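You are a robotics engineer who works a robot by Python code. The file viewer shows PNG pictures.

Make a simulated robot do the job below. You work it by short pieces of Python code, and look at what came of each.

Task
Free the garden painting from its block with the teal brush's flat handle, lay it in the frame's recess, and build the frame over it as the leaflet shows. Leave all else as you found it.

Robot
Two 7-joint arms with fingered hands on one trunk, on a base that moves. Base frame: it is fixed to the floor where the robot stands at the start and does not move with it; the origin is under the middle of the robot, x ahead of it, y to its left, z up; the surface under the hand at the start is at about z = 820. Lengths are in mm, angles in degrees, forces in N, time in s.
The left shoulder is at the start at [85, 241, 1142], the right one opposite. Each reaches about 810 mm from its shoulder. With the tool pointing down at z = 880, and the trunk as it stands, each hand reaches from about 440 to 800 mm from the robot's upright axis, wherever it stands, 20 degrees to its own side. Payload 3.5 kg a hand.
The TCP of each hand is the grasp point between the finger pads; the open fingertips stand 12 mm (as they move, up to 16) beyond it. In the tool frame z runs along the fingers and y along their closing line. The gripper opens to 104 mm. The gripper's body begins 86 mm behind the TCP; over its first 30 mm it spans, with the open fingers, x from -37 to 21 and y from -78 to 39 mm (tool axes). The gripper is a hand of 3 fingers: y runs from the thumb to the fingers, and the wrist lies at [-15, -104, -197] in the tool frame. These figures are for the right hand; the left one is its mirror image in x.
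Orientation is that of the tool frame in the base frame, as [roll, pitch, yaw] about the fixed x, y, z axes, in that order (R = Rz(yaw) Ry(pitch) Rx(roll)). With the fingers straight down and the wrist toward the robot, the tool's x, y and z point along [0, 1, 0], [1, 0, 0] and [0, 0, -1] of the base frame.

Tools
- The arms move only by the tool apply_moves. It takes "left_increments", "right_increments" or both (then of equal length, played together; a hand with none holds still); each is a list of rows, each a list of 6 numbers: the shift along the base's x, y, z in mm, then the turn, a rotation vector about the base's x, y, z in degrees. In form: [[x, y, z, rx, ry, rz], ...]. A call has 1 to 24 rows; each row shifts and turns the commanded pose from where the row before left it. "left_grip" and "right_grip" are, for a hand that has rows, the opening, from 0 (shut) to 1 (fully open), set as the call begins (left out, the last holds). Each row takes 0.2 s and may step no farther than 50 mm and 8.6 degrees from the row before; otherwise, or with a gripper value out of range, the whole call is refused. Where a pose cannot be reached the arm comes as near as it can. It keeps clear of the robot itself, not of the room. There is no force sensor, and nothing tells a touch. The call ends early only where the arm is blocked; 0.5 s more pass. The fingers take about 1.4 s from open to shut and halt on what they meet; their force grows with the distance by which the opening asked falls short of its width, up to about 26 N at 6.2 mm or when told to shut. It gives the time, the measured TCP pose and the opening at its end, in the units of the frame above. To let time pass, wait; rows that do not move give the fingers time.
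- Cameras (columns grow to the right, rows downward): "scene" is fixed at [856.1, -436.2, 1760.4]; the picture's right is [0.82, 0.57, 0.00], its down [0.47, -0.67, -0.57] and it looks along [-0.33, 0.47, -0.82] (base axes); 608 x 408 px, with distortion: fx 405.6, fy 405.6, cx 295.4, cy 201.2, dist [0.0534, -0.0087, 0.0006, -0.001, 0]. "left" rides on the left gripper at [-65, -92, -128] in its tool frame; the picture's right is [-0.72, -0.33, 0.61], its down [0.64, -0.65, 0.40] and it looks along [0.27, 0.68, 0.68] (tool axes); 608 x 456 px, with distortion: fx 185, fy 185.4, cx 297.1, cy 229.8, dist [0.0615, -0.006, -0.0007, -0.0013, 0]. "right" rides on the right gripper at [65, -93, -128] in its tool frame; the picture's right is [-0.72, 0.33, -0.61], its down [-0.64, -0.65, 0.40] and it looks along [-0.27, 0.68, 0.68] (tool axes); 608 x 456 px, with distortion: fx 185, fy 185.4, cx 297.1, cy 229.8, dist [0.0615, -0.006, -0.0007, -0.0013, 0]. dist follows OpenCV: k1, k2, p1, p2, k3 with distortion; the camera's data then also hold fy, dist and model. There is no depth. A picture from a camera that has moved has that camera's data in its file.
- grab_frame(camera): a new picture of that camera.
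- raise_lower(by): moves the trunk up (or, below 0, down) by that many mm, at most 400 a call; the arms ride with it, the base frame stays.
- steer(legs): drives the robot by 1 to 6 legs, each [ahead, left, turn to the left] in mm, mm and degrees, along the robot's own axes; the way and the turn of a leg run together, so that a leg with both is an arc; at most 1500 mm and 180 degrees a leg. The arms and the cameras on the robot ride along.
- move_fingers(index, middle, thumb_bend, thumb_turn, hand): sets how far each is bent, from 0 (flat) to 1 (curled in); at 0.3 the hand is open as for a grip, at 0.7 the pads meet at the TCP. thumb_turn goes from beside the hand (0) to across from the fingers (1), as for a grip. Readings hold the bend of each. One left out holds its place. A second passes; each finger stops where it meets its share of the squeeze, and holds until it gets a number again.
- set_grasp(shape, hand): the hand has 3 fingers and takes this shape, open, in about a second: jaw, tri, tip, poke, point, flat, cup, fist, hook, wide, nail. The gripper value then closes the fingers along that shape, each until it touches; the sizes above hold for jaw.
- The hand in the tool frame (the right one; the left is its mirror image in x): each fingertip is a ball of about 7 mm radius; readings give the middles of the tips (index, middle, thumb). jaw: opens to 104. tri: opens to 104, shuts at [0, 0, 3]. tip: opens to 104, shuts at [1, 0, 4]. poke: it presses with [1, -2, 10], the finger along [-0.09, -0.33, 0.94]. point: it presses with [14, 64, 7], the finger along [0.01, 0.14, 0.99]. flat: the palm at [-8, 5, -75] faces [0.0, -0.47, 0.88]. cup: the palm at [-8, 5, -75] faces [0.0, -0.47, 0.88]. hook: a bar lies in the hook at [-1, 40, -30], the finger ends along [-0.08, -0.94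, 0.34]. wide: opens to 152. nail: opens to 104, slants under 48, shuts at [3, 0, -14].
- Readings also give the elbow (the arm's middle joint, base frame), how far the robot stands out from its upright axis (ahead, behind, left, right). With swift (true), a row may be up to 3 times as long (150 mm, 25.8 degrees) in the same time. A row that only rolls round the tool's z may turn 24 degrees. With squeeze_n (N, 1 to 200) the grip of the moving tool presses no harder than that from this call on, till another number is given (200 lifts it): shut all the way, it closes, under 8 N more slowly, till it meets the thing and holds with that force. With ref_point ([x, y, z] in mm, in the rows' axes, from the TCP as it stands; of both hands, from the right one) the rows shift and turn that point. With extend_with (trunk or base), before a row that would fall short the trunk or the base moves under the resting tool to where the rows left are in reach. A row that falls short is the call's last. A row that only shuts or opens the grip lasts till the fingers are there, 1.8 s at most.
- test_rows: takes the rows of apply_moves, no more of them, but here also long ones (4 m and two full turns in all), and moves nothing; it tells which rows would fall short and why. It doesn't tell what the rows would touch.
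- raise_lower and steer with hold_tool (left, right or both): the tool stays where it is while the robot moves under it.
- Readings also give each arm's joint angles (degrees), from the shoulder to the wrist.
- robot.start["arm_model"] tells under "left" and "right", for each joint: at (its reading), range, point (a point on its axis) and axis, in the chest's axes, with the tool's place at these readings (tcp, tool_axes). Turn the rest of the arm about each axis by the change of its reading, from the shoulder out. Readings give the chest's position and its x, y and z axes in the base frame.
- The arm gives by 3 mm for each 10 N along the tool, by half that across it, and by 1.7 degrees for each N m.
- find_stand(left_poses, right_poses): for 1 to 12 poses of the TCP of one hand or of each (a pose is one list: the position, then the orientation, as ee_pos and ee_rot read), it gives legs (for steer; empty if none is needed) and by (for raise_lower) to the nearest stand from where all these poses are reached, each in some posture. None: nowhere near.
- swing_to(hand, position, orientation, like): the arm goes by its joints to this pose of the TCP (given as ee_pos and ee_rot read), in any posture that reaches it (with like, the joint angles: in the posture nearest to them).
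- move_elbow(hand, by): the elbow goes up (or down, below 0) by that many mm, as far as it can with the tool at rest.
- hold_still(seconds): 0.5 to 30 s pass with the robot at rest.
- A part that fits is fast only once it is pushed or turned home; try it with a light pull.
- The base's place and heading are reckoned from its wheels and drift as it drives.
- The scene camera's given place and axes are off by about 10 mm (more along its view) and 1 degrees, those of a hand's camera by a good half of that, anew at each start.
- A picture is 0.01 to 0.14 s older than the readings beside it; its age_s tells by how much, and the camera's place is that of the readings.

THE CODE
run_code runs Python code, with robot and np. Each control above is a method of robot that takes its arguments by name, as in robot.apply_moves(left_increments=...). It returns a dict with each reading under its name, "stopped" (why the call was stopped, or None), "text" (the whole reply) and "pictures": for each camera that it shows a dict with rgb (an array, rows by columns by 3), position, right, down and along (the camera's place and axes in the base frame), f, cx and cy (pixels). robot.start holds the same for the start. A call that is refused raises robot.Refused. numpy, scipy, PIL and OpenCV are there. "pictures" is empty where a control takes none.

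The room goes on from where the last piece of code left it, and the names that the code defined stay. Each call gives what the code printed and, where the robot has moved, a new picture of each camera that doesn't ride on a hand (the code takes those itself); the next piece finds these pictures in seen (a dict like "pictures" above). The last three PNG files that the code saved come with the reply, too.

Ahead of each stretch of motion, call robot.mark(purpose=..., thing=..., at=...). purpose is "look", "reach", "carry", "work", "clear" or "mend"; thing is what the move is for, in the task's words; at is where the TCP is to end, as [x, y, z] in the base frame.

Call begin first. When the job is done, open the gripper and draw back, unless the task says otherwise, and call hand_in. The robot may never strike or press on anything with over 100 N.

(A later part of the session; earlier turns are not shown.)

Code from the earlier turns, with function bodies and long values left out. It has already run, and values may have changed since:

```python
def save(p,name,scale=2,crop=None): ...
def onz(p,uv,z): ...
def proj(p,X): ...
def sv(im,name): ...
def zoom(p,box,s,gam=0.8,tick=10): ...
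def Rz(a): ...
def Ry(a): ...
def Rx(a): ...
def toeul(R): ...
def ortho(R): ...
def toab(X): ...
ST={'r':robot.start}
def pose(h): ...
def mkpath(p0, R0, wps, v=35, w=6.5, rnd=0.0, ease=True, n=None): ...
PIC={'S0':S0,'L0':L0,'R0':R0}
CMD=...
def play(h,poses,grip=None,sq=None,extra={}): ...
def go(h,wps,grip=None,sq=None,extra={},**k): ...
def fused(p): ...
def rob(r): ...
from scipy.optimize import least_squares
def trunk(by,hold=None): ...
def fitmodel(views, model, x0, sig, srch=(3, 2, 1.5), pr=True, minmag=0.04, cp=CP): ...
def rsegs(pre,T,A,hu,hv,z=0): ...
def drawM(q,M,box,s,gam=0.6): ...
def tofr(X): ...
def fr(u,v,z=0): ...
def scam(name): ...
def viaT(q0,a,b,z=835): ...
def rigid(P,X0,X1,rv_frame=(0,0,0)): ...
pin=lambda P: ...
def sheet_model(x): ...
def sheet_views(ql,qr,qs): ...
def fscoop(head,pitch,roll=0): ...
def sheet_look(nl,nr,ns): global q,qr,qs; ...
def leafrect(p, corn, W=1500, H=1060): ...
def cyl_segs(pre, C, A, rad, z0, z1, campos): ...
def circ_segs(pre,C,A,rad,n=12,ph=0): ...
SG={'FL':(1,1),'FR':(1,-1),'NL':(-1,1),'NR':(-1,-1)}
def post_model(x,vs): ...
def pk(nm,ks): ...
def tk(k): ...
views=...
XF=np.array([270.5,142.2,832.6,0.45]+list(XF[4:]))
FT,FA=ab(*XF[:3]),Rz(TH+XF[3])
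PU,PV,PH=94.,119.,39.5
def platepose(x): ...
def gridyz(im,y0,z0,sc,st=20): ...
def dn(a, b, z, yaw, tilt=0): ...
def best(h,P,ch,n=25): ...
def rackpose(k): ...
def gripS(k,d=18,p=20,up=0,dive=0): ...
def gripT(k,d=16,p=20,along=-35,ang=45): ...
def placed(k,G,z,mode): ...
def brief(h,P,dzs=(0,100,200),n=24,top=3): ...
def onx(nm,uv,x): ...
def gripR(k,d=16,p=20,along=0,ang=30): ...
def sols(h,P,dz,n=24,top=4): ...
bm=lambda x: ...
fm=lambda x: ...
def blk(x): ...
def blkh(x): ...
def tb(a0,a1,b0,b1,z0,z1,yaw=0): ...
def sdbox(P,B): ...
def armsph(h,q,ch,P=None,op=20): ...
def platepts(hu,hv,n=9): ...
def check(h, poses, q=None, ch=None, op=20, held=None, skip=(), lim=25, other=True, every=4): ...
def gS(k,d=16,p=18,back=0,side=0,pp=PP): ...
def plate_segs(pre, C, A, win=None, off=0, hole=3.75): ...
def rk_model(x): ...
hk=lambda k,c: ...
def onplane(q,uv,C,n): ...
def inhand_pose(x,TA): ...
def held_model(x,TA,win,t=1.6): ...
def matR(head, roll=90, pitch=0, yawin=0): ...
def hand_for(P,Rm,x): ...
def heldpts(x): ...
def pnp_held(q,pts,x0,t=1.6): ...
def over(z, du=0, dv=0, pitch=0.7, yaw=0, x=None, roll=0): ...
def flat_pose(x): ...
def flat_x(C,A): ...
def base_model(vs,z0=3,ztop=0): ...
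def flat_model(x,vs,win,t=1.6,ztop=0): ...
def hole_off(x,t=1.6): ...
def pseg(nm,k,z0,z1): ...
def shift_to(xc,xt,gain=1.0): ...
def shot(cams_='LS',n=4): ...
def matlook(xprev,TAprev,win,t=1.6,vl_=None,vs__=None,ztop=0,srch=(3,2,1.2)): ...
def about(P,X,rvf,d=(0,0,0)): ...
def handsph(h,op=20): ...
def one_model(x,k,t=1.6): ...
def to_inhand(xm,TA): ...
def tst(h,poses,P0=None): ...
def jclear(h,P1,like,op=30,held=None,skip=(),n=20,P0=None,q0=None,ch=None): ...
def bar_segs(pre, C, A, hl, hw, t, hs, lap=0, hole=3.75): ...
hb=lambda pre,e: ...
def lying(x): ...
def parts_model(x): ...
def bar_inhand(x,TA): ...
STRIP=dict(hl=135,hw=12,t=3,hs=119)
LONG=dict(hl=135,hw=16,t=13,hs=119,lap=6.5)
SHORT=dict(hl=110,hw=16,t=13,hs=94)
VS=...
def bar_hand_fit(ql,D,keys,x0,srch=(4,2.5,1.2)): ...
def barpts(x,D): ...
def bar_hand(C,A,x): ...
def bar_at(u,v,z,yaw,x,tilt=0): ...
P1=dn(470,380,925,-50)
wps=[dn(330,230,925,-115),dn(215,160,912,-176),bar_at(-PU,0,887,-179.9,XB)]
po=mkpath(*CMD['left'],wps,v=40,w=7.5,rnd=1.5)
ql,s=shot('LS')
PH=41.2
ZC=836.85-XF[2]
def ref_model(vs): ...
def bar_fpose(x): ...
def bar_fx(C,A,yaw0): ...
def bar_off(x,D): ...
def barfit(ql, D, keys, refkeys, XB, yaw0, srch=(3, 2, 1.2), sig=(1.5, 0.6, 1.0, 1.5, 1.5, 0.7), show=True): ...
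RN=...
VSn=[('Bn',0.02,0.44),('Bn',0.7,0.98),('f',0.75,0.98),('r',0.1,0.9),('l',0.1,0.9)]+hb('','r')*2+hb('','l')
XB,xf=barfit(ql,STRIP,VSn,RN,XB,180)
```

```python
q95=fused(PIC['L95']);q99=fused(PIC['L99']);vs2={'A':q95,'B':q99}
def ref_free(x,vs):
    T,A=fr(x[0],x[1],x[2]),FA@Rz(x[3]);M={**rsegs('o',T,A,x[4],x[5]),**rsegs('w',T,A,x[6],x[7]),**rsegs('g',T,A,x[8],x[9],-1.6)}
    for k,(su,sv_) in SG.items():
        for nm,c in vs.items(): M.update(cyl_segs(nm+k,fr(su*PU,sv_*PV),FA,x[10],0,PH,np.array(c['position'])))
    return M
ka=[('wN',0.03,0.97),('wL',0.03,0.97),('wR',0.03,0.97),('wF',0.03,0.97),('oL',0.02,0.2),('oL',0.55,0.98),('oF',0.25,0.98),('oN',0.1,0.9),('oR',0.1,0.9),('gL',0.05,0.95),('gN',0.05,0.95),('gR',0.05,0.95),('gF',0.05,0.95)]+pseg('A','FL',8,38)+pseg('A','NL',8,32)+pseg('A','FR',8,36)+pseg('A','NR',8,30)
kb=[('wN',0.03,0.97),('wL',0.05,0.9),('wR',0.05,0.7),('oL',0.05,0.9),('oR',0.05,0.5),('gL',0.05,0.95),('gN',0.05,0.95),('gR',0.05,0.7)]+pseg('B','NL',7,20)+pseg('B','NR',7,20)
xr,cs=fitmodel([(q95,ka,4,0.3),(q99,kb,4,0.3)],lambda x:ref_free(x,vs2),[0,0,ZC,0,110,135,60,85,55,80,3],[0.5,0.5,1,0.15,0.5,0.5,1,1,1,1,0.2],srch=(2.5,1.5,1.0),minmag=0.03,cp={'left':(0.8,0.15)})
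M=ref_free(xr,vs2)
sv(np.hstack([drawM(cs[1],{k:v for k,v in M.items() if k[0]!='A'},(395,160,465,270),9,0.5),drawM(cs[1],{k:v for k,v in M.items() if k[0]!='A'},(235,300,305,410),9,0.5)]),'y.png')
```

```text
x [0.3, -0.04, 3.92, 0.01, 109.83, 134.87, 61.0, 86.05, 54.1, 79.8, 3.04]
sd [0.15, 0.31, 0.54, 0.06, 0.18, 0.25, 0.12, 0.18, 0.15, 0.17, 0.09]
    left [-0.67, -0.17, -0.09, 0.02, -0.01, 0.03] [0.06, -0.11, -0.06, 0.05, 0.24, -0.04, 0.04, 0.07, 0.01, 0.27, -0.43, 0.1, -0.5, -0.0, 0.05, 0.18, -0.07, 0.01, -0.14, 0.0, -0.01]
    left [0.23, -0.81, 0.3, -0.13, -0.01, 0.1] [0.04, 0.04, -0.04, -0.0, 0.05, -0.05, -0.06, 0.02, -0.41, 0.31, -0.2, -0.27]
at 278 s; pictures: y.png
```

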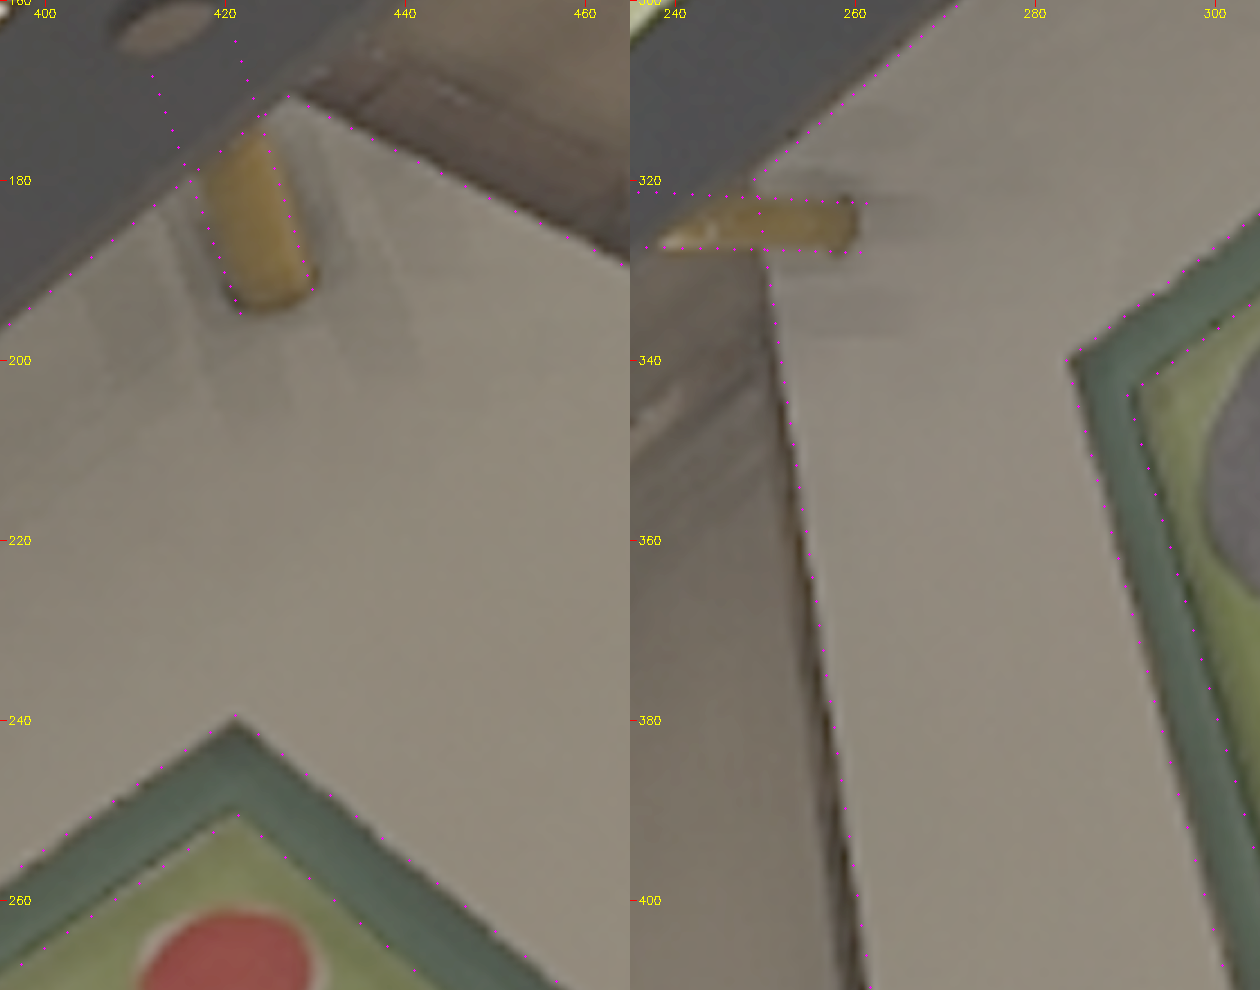

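```python
CR=xr.copy()
# post top: centroid of the bright top face in the closest pictures, against the fitted post axis
ims=[]
for nm in ('L56','L58','L60'):
    c=vs2_=None
vsp={nm:fused(PIC[nm]) for nm in ['L56','L58','L60','L62','L65']}
_,csp=fitmodel(views,lambda x:post_model(np.r_[XF[:4],PU,PV,3,x[0],3.1],vsp),[38.1],[1],srch=(1.5,1.0),pr=False)
for nm,c in list(zip(vsp,csp))[:3]+[('L95',cs[0])]:
    row=[]
    for z in (39.5,40.5,41.5):
        M=circ_segs('t',fr(PU,PV,z),FA,2.2,12);u=proj(c,[fr(PU,PV,40)])[0];x0_,y0_=int(u[0])-12,int(u[1])-12;row.append(drawM(c,M,(x0_,y0_,x0_+24,y0_+24),14,0.7))
    ims.append(np.vstack(row))
sv(np.hstack(ims),'z.png')
q98=fused(PIC['L98']);q96=fused(PIC['L96']);q97=fused(PIC['L97'])
x,_=fitmodel([(q98,VS,4,0.3)],lambda x:bar_segs('',*bar_inhand(x[:6],q98['TA']),x[6],x[7],x[8],119),np.r_[XB,134.5,12,3],[3,1,1.5,2,3,2,1,0.3,0.5],srch=(2,1.2),minmag=0.03,cp={'left':(0.01,0.005)})
```

```text
x [0.6, -0.26, 1.3, -0.3, -1.83, -0.48, 134.49, 11.96, 3.16]
sd [0.58, 0.39, 0.45, 1.28, 0.39, 0.3, 0.28, 0.21, 0.33]
    left [-0.0, 0.0, -0.0, 0.0, 0.0, 0.0] [-0.02, 0.09, 0.05, 0.17, -0.04, -0.24, -0.02, 0.13, -0.36, -0.0, 0.19, 0.72, -0.09, 0.14, -0.02, 0.13, -0.36, -0.0, 0.19, 0.72, -0.09, 0.14, -0.09, -0.05, 0.08, 0.31, 0.36, 0.85, 0.64, -0.07, -0.09, -0.05, 0.08, 0.31, 0.36, 0.85, 0.64, -0.07]
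at 278 s; pictures: z.png
```

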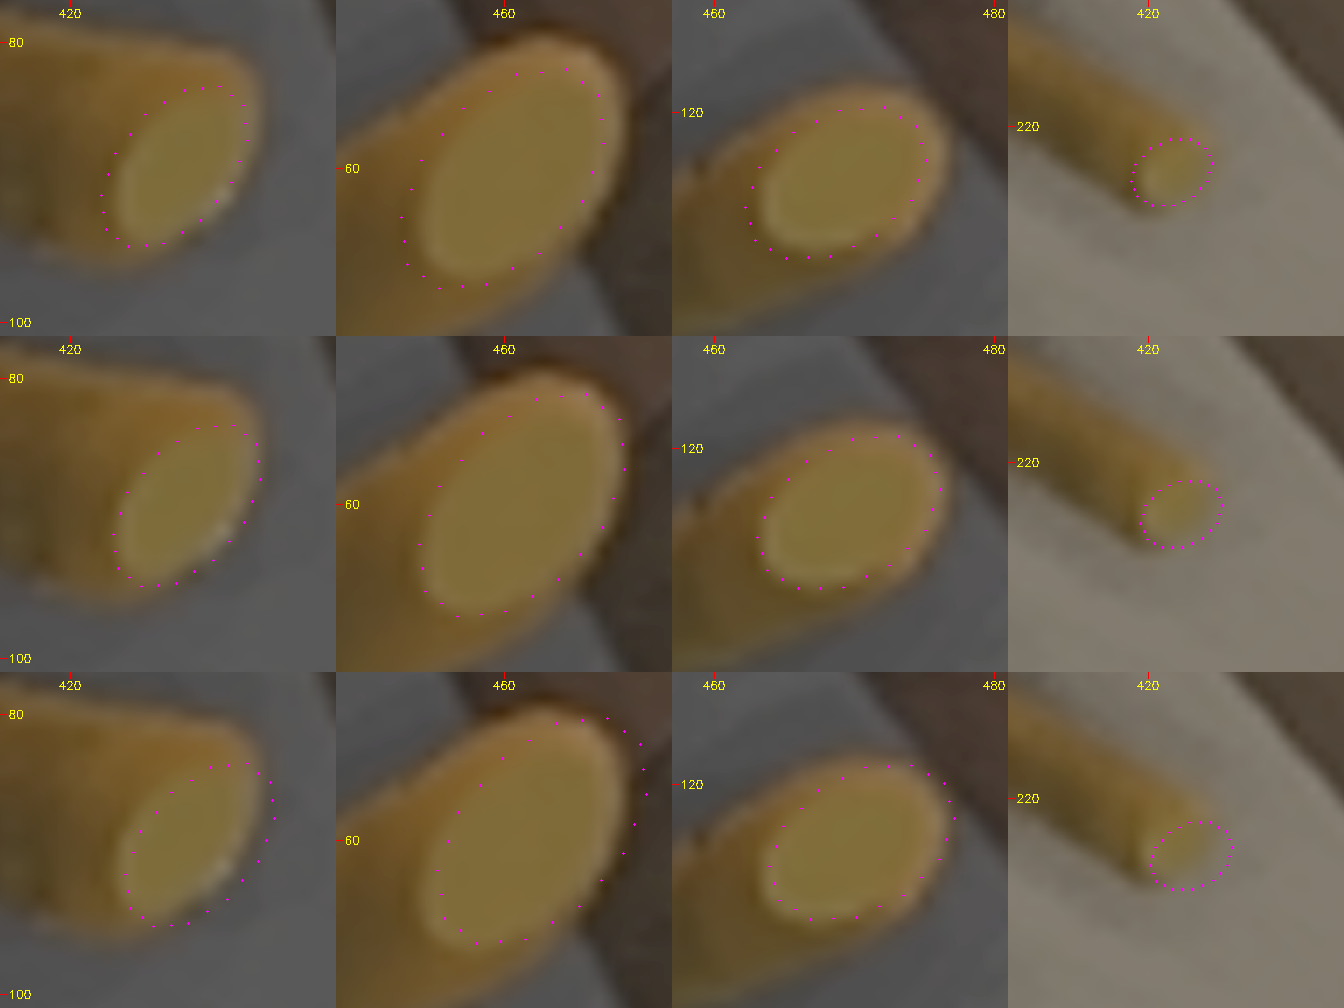

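```python
PH=40.0;ZC=3.9;STRIP['hl']=134.5
def ref_model(vs):
    T=fr(0.3,-0.04,ZC);M={**rsegs('o',T,FA,109.9,134.9),**rsegs('w',T,FA,61,86),**rsegs('g',T,FA,54.3,79.8,-1.6)}
    for k,(su,sv_) in SG.items():
        for nm,c in vs.items(): M.update(cyl_segs(nm+k,fr(su*PU,sv_*PV),FA,3.0,0,PH,np.array(c['position'])))
        M.update(circ_segs('t'+k,fr(su*PU,sv_*PV,PH),FA,2.0,8))
    return M
RN=[('wN',0.03,0.97),('wL',0.05,0.9),('wR',0.05,0.7),('oL',0.05,0.9),('oR',0.1,0.5),('gL',0.05,0.95),('gR',0.05,0.7)]+pseg('L','NL',7,20)+pseg('L','NR',7,20)
XB,xf=barfit(ql,STRIP,VSn,RN,XB,180)
```

```text
x [0.0]
sd [1.0]
    left [0.35, -1.0, 0.38, -0.08, 0.01, 0.11] [0.0, 0.09, -0.09, -0.02, 0.06, -0.07, 0.02, -0.45, 0.47, -0.17, -0.14]
x [1.18, -0.58, 1.24, -1.79, -1.08, -0.6]
sd [0.49, 0.25, 0.34, 0.87, 0.3, 0.23]
    left [-0.0, -0.0, -0.0, 0.0, 0.0, -0.0] [0.06, 0.14, 0.03, 0.0, 0.13, -0.39, -0.04, -0.16, -0.04, -0.31, 0.07, -0.32, -0.18, -0.39, -0.04, -0.16, -0.04, -0.31, 0.07, -0.32, -0.18, -0.08, 0.06, 0.1, 0.55, 0.78, 0.78, 0.28, -0.45]
pose [-91.59, -2.24, 885.87, 180.21, 0.88, -1.49]
holes - posts (u,v,gap) {'NL': [1.9, -2.3, 8.4], 'NR': [2.8, -2.3, 12.1]}
at 278 s; pictures: L99.png
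```

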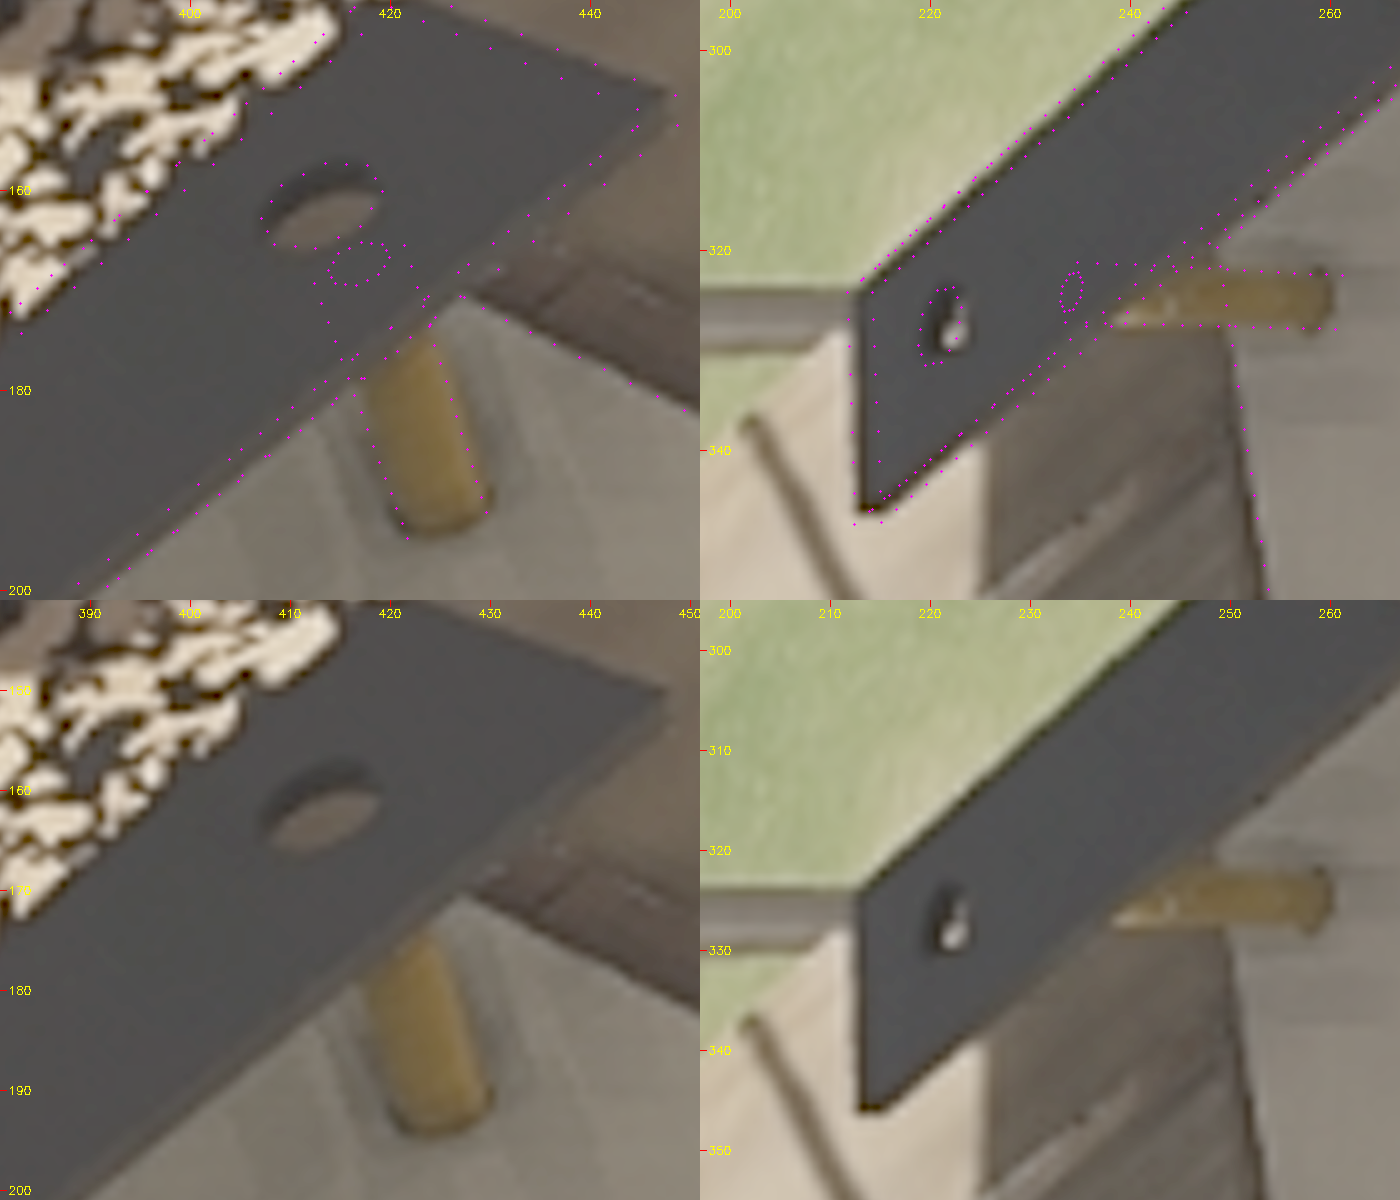

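```python
def bar_shift(xc,xt,gain=1.0):
    C0,A0=bar_fpose(xc);C1,A1=bar_fpose(np.array(xc)+(np.array(xt)-np.array(xc))*gain);D=A1@A0.T
    return C1+D@(CMD['left'][0]-C0),ortho(D@CMD['left'][1])
xt=np.array([-PU,0,832.6+PH+3+3.8,180,0.2,xf[5]])
play('left',[bar_shift(xf,xt,f) for f in (0.5,0.85,1)])
ql,=shot('L');XB,xf=barfit(ql,STRIP,VSn,RN,XB,180)
```

```text
t 278.7 stopped None base [-1.9, -2.5, 0.1] chest [15.4, -0.0, 1344.8]
  left [151.5, 165.8, 880.5] [-179.4, -1.3, -82.3] w 20.1 q [33.4, 43.0, -79.5, 117.2, 74.3, -87.5, -102.4] elb [163.1, 426.4, 1141.8]
  ab [173.1 143.1 880.5] err [-0.8 -1.1 -1.6] [-0.25 -0.18 -0.07]
['L100']
x [0.0]
sd [1.0]
    left [0.56, -1.04, -0.04, -0.08, 0.0, 0.05] [0.04, 0.0, -0.09, -0.06, 0.11, -0.07, -0.07, -0.4, -0.6, -0.01, 0.01]
x [1.25, -0.49, 1.21, -1.59, -1.16, -0.2]
sd [0.46, 0.25, 0.33, 0.85, 0.29, 0.22]
    left [0.0, 0.0, -0.0, 0.0, -0.0, 0.0] [-0.03, 0.33, 0.04, 0.03, 0.1, -0.32, 0.31, -0.58, -0.18, 0.44, -0.21, -0.16, -0.09, -0.32, 0.31, -0.58, -0.18, 0.44, -0.21, -0.16, -0.09, -0.21, 0.08, 0.06, 0.48, 0.66, 0.66, -0.24, -0.49]
pose [-95.26, -0.79, 879.73, 179.42, 0.15, -1.0]
holes - posts (u,v,gap) {'NL': [-0.1, -0.8, 3.8], 'NR': [-2.5, -0.8, 4.4]}
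at 279 s; pictures: scene, L100.png
```

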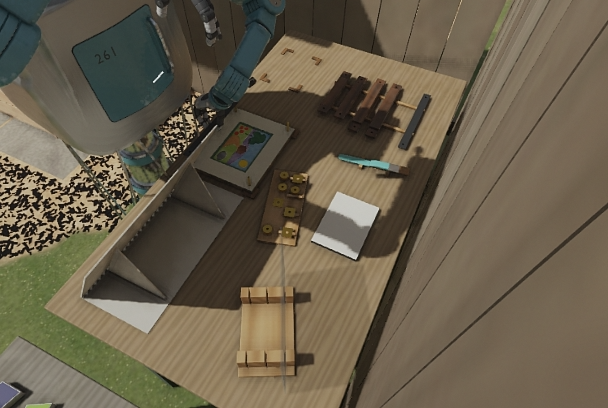

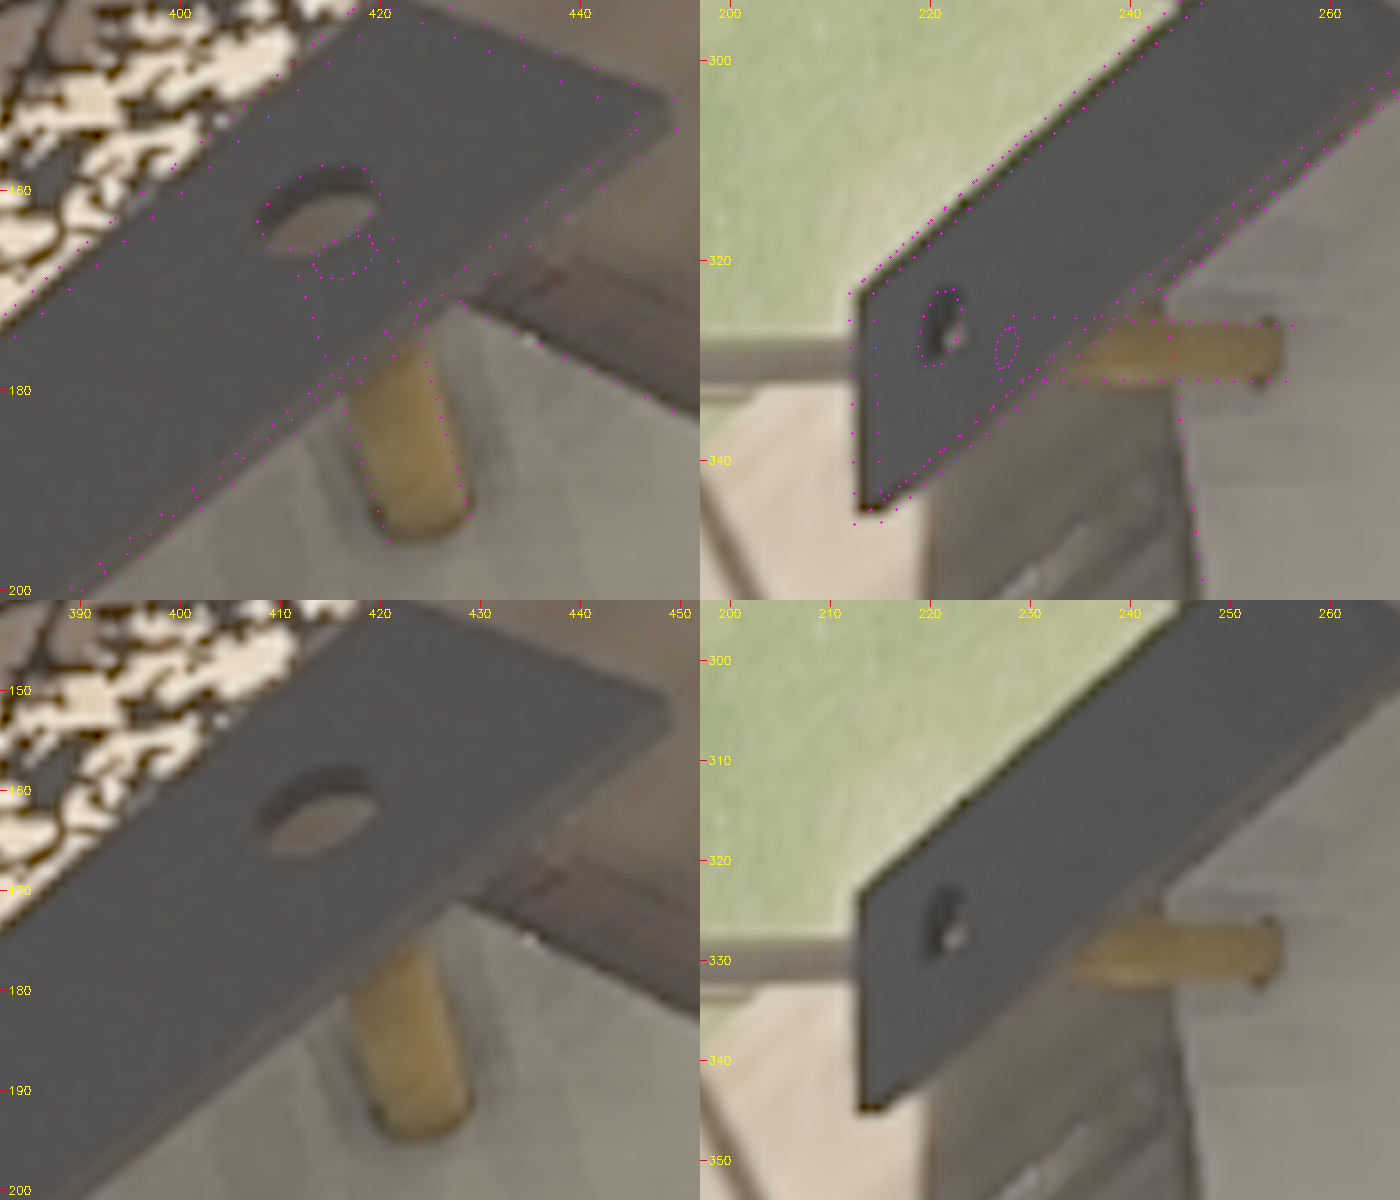

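```python
xt=np.array([-PU-0.1,0,xf[2]-1,179.92,0.1,xf[5]]);xt2=xt-np.array([0,0,6,0,0,0])
play('left',[bar_shift(xf,xt),bar_shift(xf,xt),bar_shift(xf,(xt+xt2)/2),bar_shift(xf,xt2)])
ql,=shot('L');XB,xf=barfit(ql,STRIP,VSn,RN,XB,180)
```

```text
t 279.8 stopped None base [-1.9, -2.5, 0.1] chest [15.4, -0.0, 1344.8]
  left [152.8, 166.2, 873.1] [-179.5, -1.3, -81.8] w 20.0 q [32.8, 42.9, -79.7, 115.9, 73.8, -86.6, -103.1] elb [159.7, 422.1, 1137.2]
  ab [174.4 143.3 873.1] err [-0.6 -1.7 -2. ] [-0.3  -0.08 -0.08]
['L101']
x [0.0]
sd [1.0]
    left [0.06, -0.57, 0.82, -0.01, 0.01, 0.02] [0.03, 0.12, -0.08, -0.04, 0.04, -0.12, 0.0, -0.4, -0.28, 0.43, -0.18]
x [1.55, -0.68, 1.26, -0.24, -2.63, -1.23]
sd [0.53, 0.34, 0.46, 0.91, 0.38, 0.28]
    left [-0.0, 0.0, 0.0, -0.0, 0.0, -0.0] [0.04, -0.03, 0.14, 0.19, 0.12, 0.23, 0.22, -0.11, 0.54, 1.61, 1.7, 0.12, 0.23, 0.22, -0.11, 0.54, 1.61, 1.7, -1.16, -1.15, -0.09, 1.3, 0.33, -0.35, -0.03, 0.03]
pose [-95.17, -0.01, 872.68, 180.93, -1.34, 0.24]
holes - posts (u,v,gap) {'NL': [-3.1, 0.0, -0.1], 'NR': [0.8, 0.1, -5.7]}
at 280 s; pictures: scene, L101.png
```

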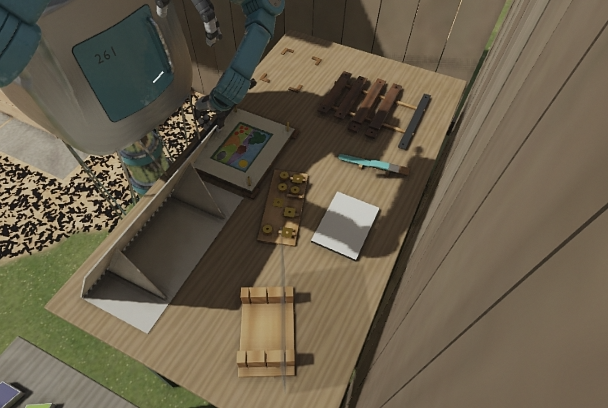

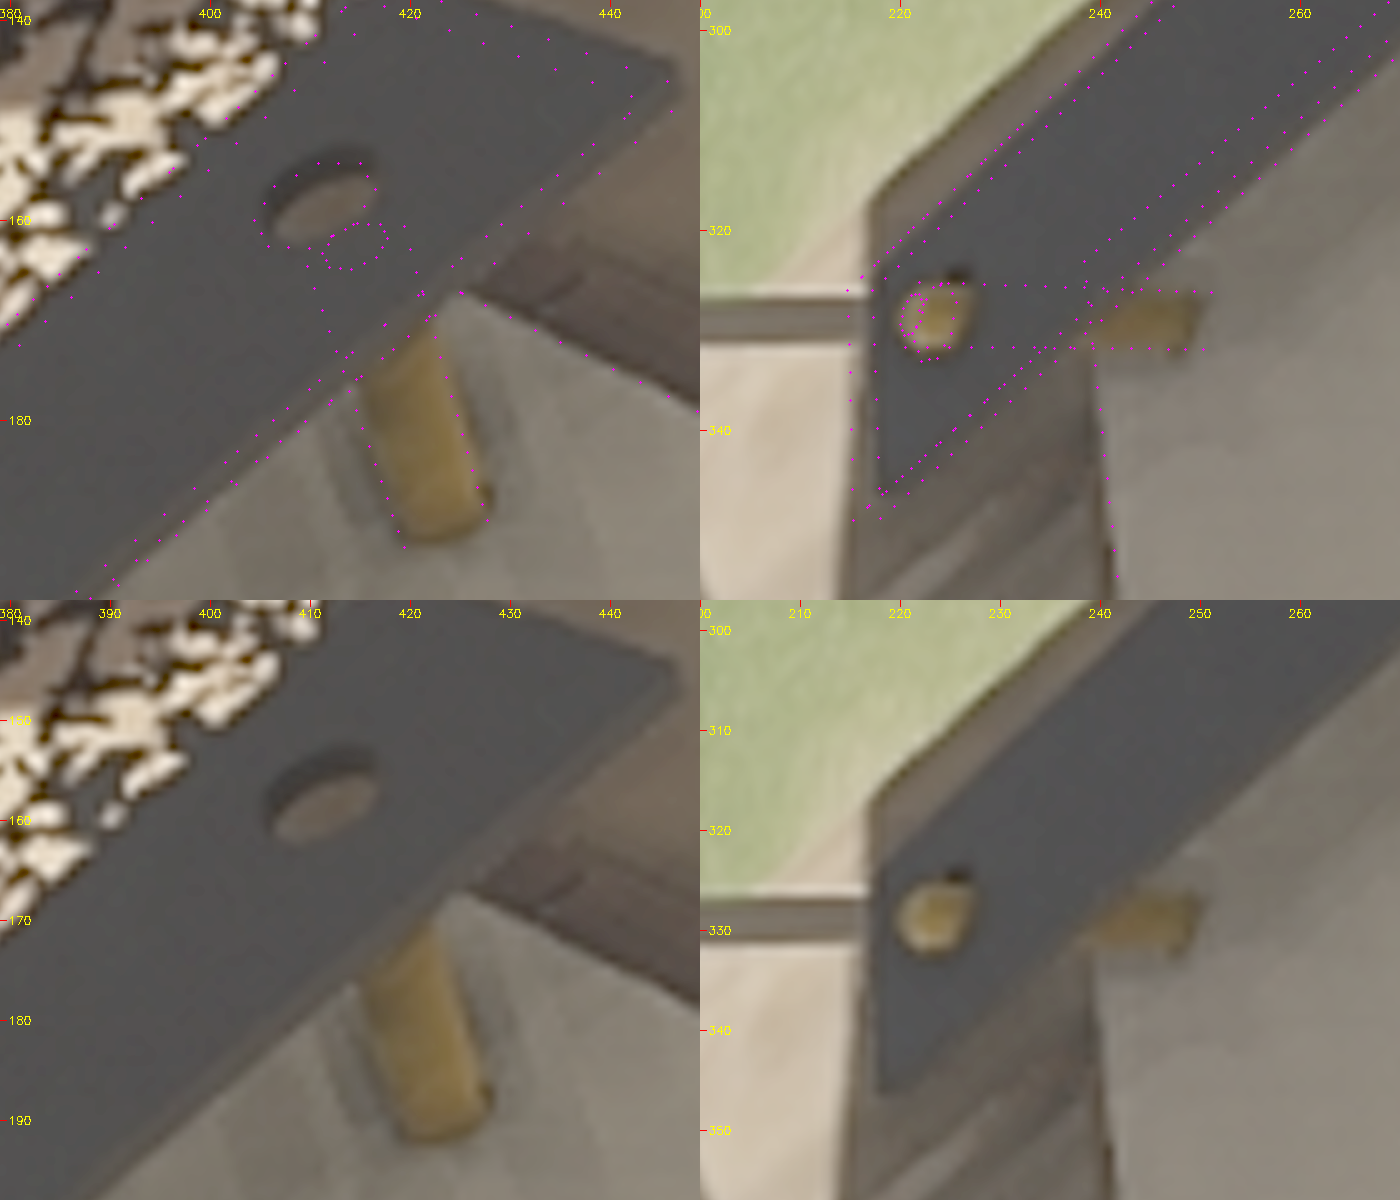

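```python
print(STRIP,LONG,SHORT)
print(XB, xf)
print(pose('left'))
print({k:v for k,v in ST['r'].items() if k not in('pictures','text')})
```

```text
{'hl': 134.5, 'hw': 12, 't': 3, 'hs': 119} {'hl': 135, 'hw': 16, 't': 13, 'hs': 119, 'lap': 6.5} {'hl': 110, 'hw': 16, 't': 13, 'hs': 94}
[ 1.54907179 -0.68258399  1.26103815 -0.2368962  -2.63307939 -1.23153277] [-9.51718676e+01 -1.30729771e-02  8.72679475e+02  1.80934153e+02
 -1.33522157e+00  2.37789003e-01]
(array([152.8, 166.2, 873.1]), array([[ 0.14259222, -0.98971031,  0.01187306],
       [-0.98952147, -0.14281946, -0.02120987],
       [ 0.02268733, -0.00872429, -0.99970454]]))
{'stopped': None, 'time': 279.8, 'left_ee_pos': [152.8, 166.2, 873.1], 'left_ee_rot': [-179.5, -1.3, -81.8], 'left_grip_width': 20.0, 'left_shape': 'jaw', 'left_bend': [0.63, 0.63, 0.63, 1.0], 'left_fingertips': [[-5.9, 16.7, 3.1], [11.4, 16.1, 3.6], [-0.1, -17.9, 3.6]], 'left_joint angles': [32.8, 42.9, -79.7, 115.9, 73.8, -86.6, -103.1], 'left_elbow': [159.7, 422.1, 1137.2], 'right_ee_pos': [345.9, -1.7, 1359.3], 'right_ee_rot': [-179.9, 0.0, 90.0], 'right_grip_width': 103.6, 'right_shape': 'jaw', 'right_bend': [0.3, 0.3, 0.3, 0.97], 'right_fingertips': [[5.9, 57.4, 2.9], [-10.9, 59.6, 4.4], [-0.5, -58.6, 2.3]], 'right_joint angles': [113.9, 10.9, -65.7, 112.3, 83.1, -115.1, 96.5], 'right_elbow': [314.0, -271.7, 1465.2], "left joints allow a turn about the tool's z of": [80.0, -180.0], 'trunk travel left (down, up)': [-440.0, 314.0], 'robot x, y, heading': [-1.9, -2.5, 0.1], 'stands out': [422.0, 240.0, 490.0, 338.0], 'chest position': [15.4, -0.0, 1344.8], 'chest axes': [[0.9991, 0.0, -0.0434], [0.0, 1.0, 0.0], [0.0434, 0.0, 0.9991]]}
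at 280 s; pictures: none, as the robot has not moved
```

View /workdir/runs/start0/L101.png

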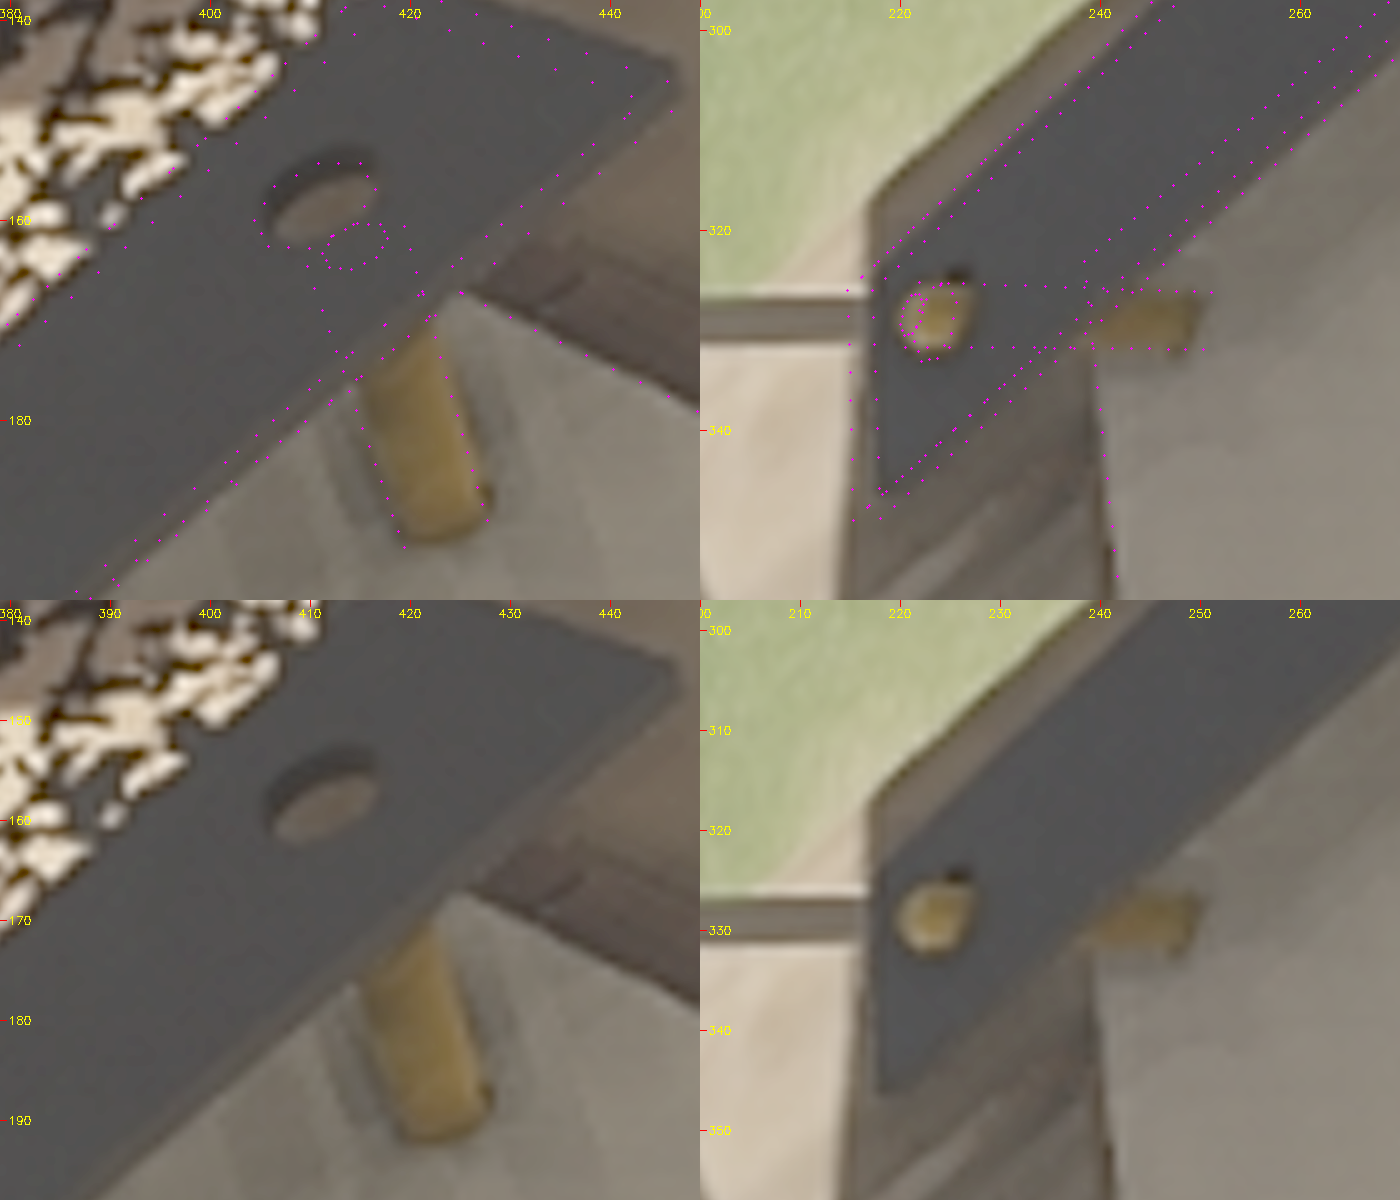

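```python
import linecache
ql,s,qr=shot('LSR')
save(ql,'c1_L.png',2.2);save(s,'c1_S.png',2.2);save(qr,'c1_R.png',2.2)
print(CMD['left'][0],toab(CMD['left'][0]),toeul(CMD['left'][1]))
print(ql['TA'][0],toeul(ql['TA'][1]))
```

```text
['L102', 'S56', 'R24']
[153.15935277 167.9328879  875.07569072] [175.04055724 144.98291451 875.07569072] [-179.57964722   -1.00258833  -81.71924981]
[152.95385001 166.55762022 873.05755829] [-179.51776855   -1.27902125  -81.88633827]
at 280 s; pictures: c1_L.png, c1_S.png, c1_R.png
```

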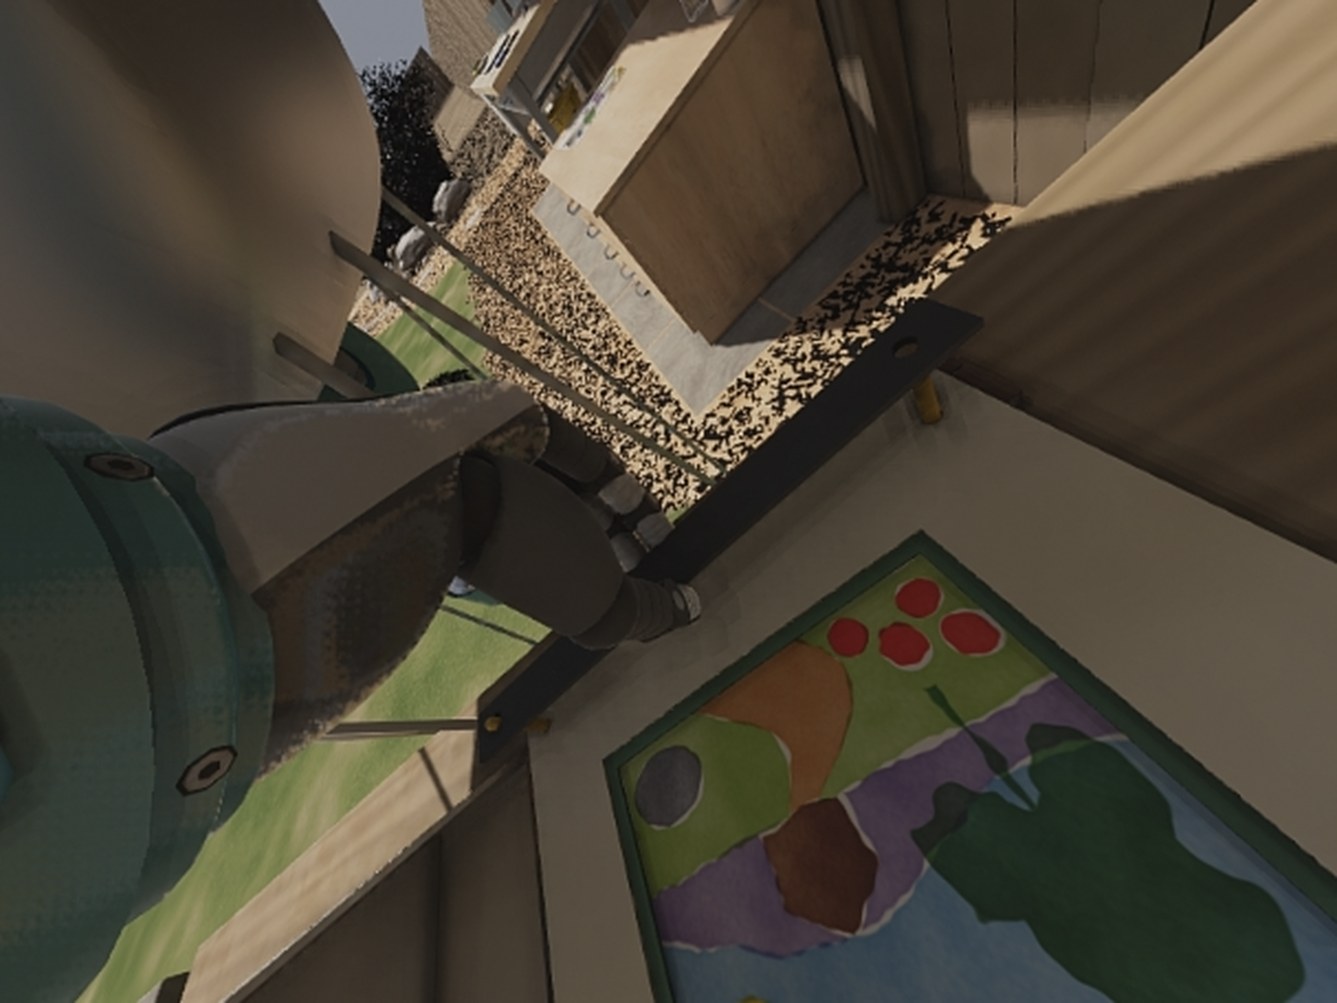

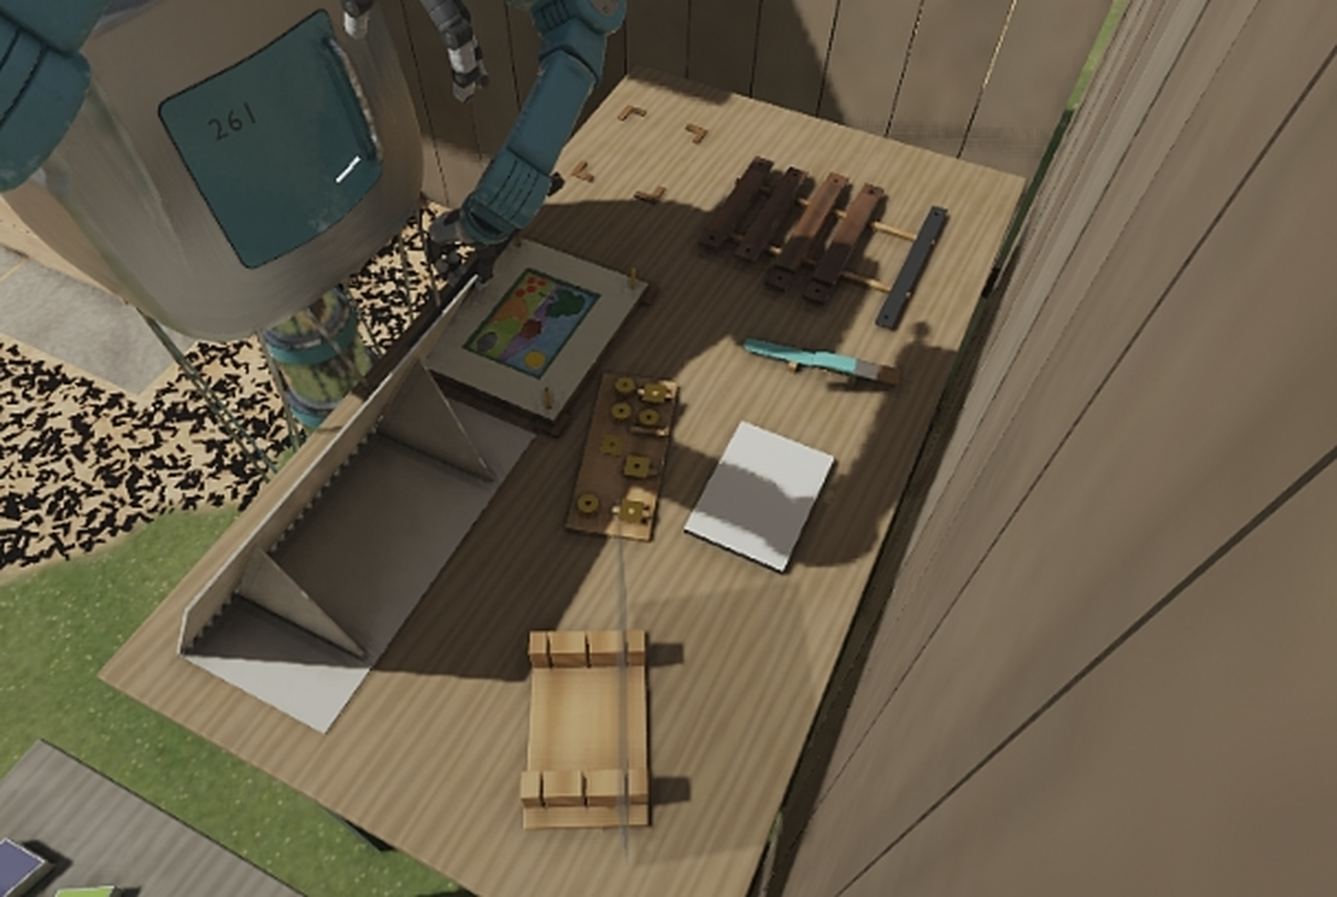

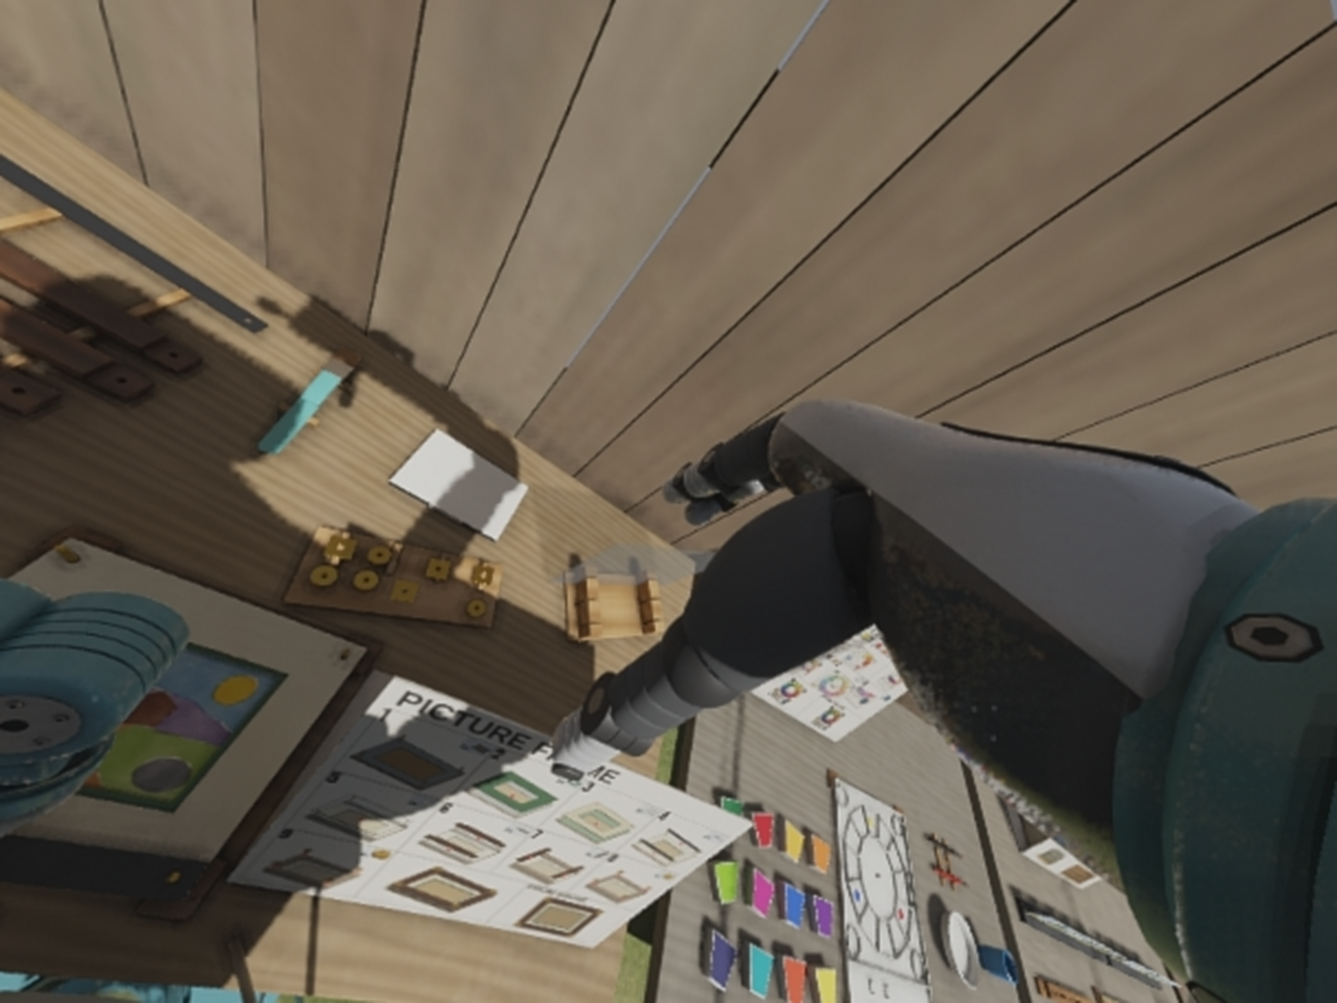

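```python
vs={'L':ql};_,cs=fitmodel([(ql,RN,4,0.3)],lambda x:ref_model(vs),[0],[1],srch=(3,2,1.2),minmag=0.03,cp={'left':(1.0,0.15)});c=cs[0]
for dz in (3,4,5,6):
    print(dz,np.round(tofr(onz(c,[(411.2,157.3)],XF[2]+PH+dz)[0]),1))
sv(zoom(c,(395,130,455,200),14,0.45),'c1_a.png')
```

```text
x [0.0]
sd [1.0]
    left [0.06, -0.59, 0.83, -0.01, 0.01, 0.04] [0.04, 0.1, -0.08, -0.04, 0.04, -0.14, -0.0, -0.36, -0.4, 0.35, -0.16]
3 [-97.3 119.8  43. ]
4 [-96.5 119.4  44. ]
5 [-95.7 118.9  45. ]
6 [-94.9 118.5  46. ]
at 280 s; pictures: c1_a.png
```

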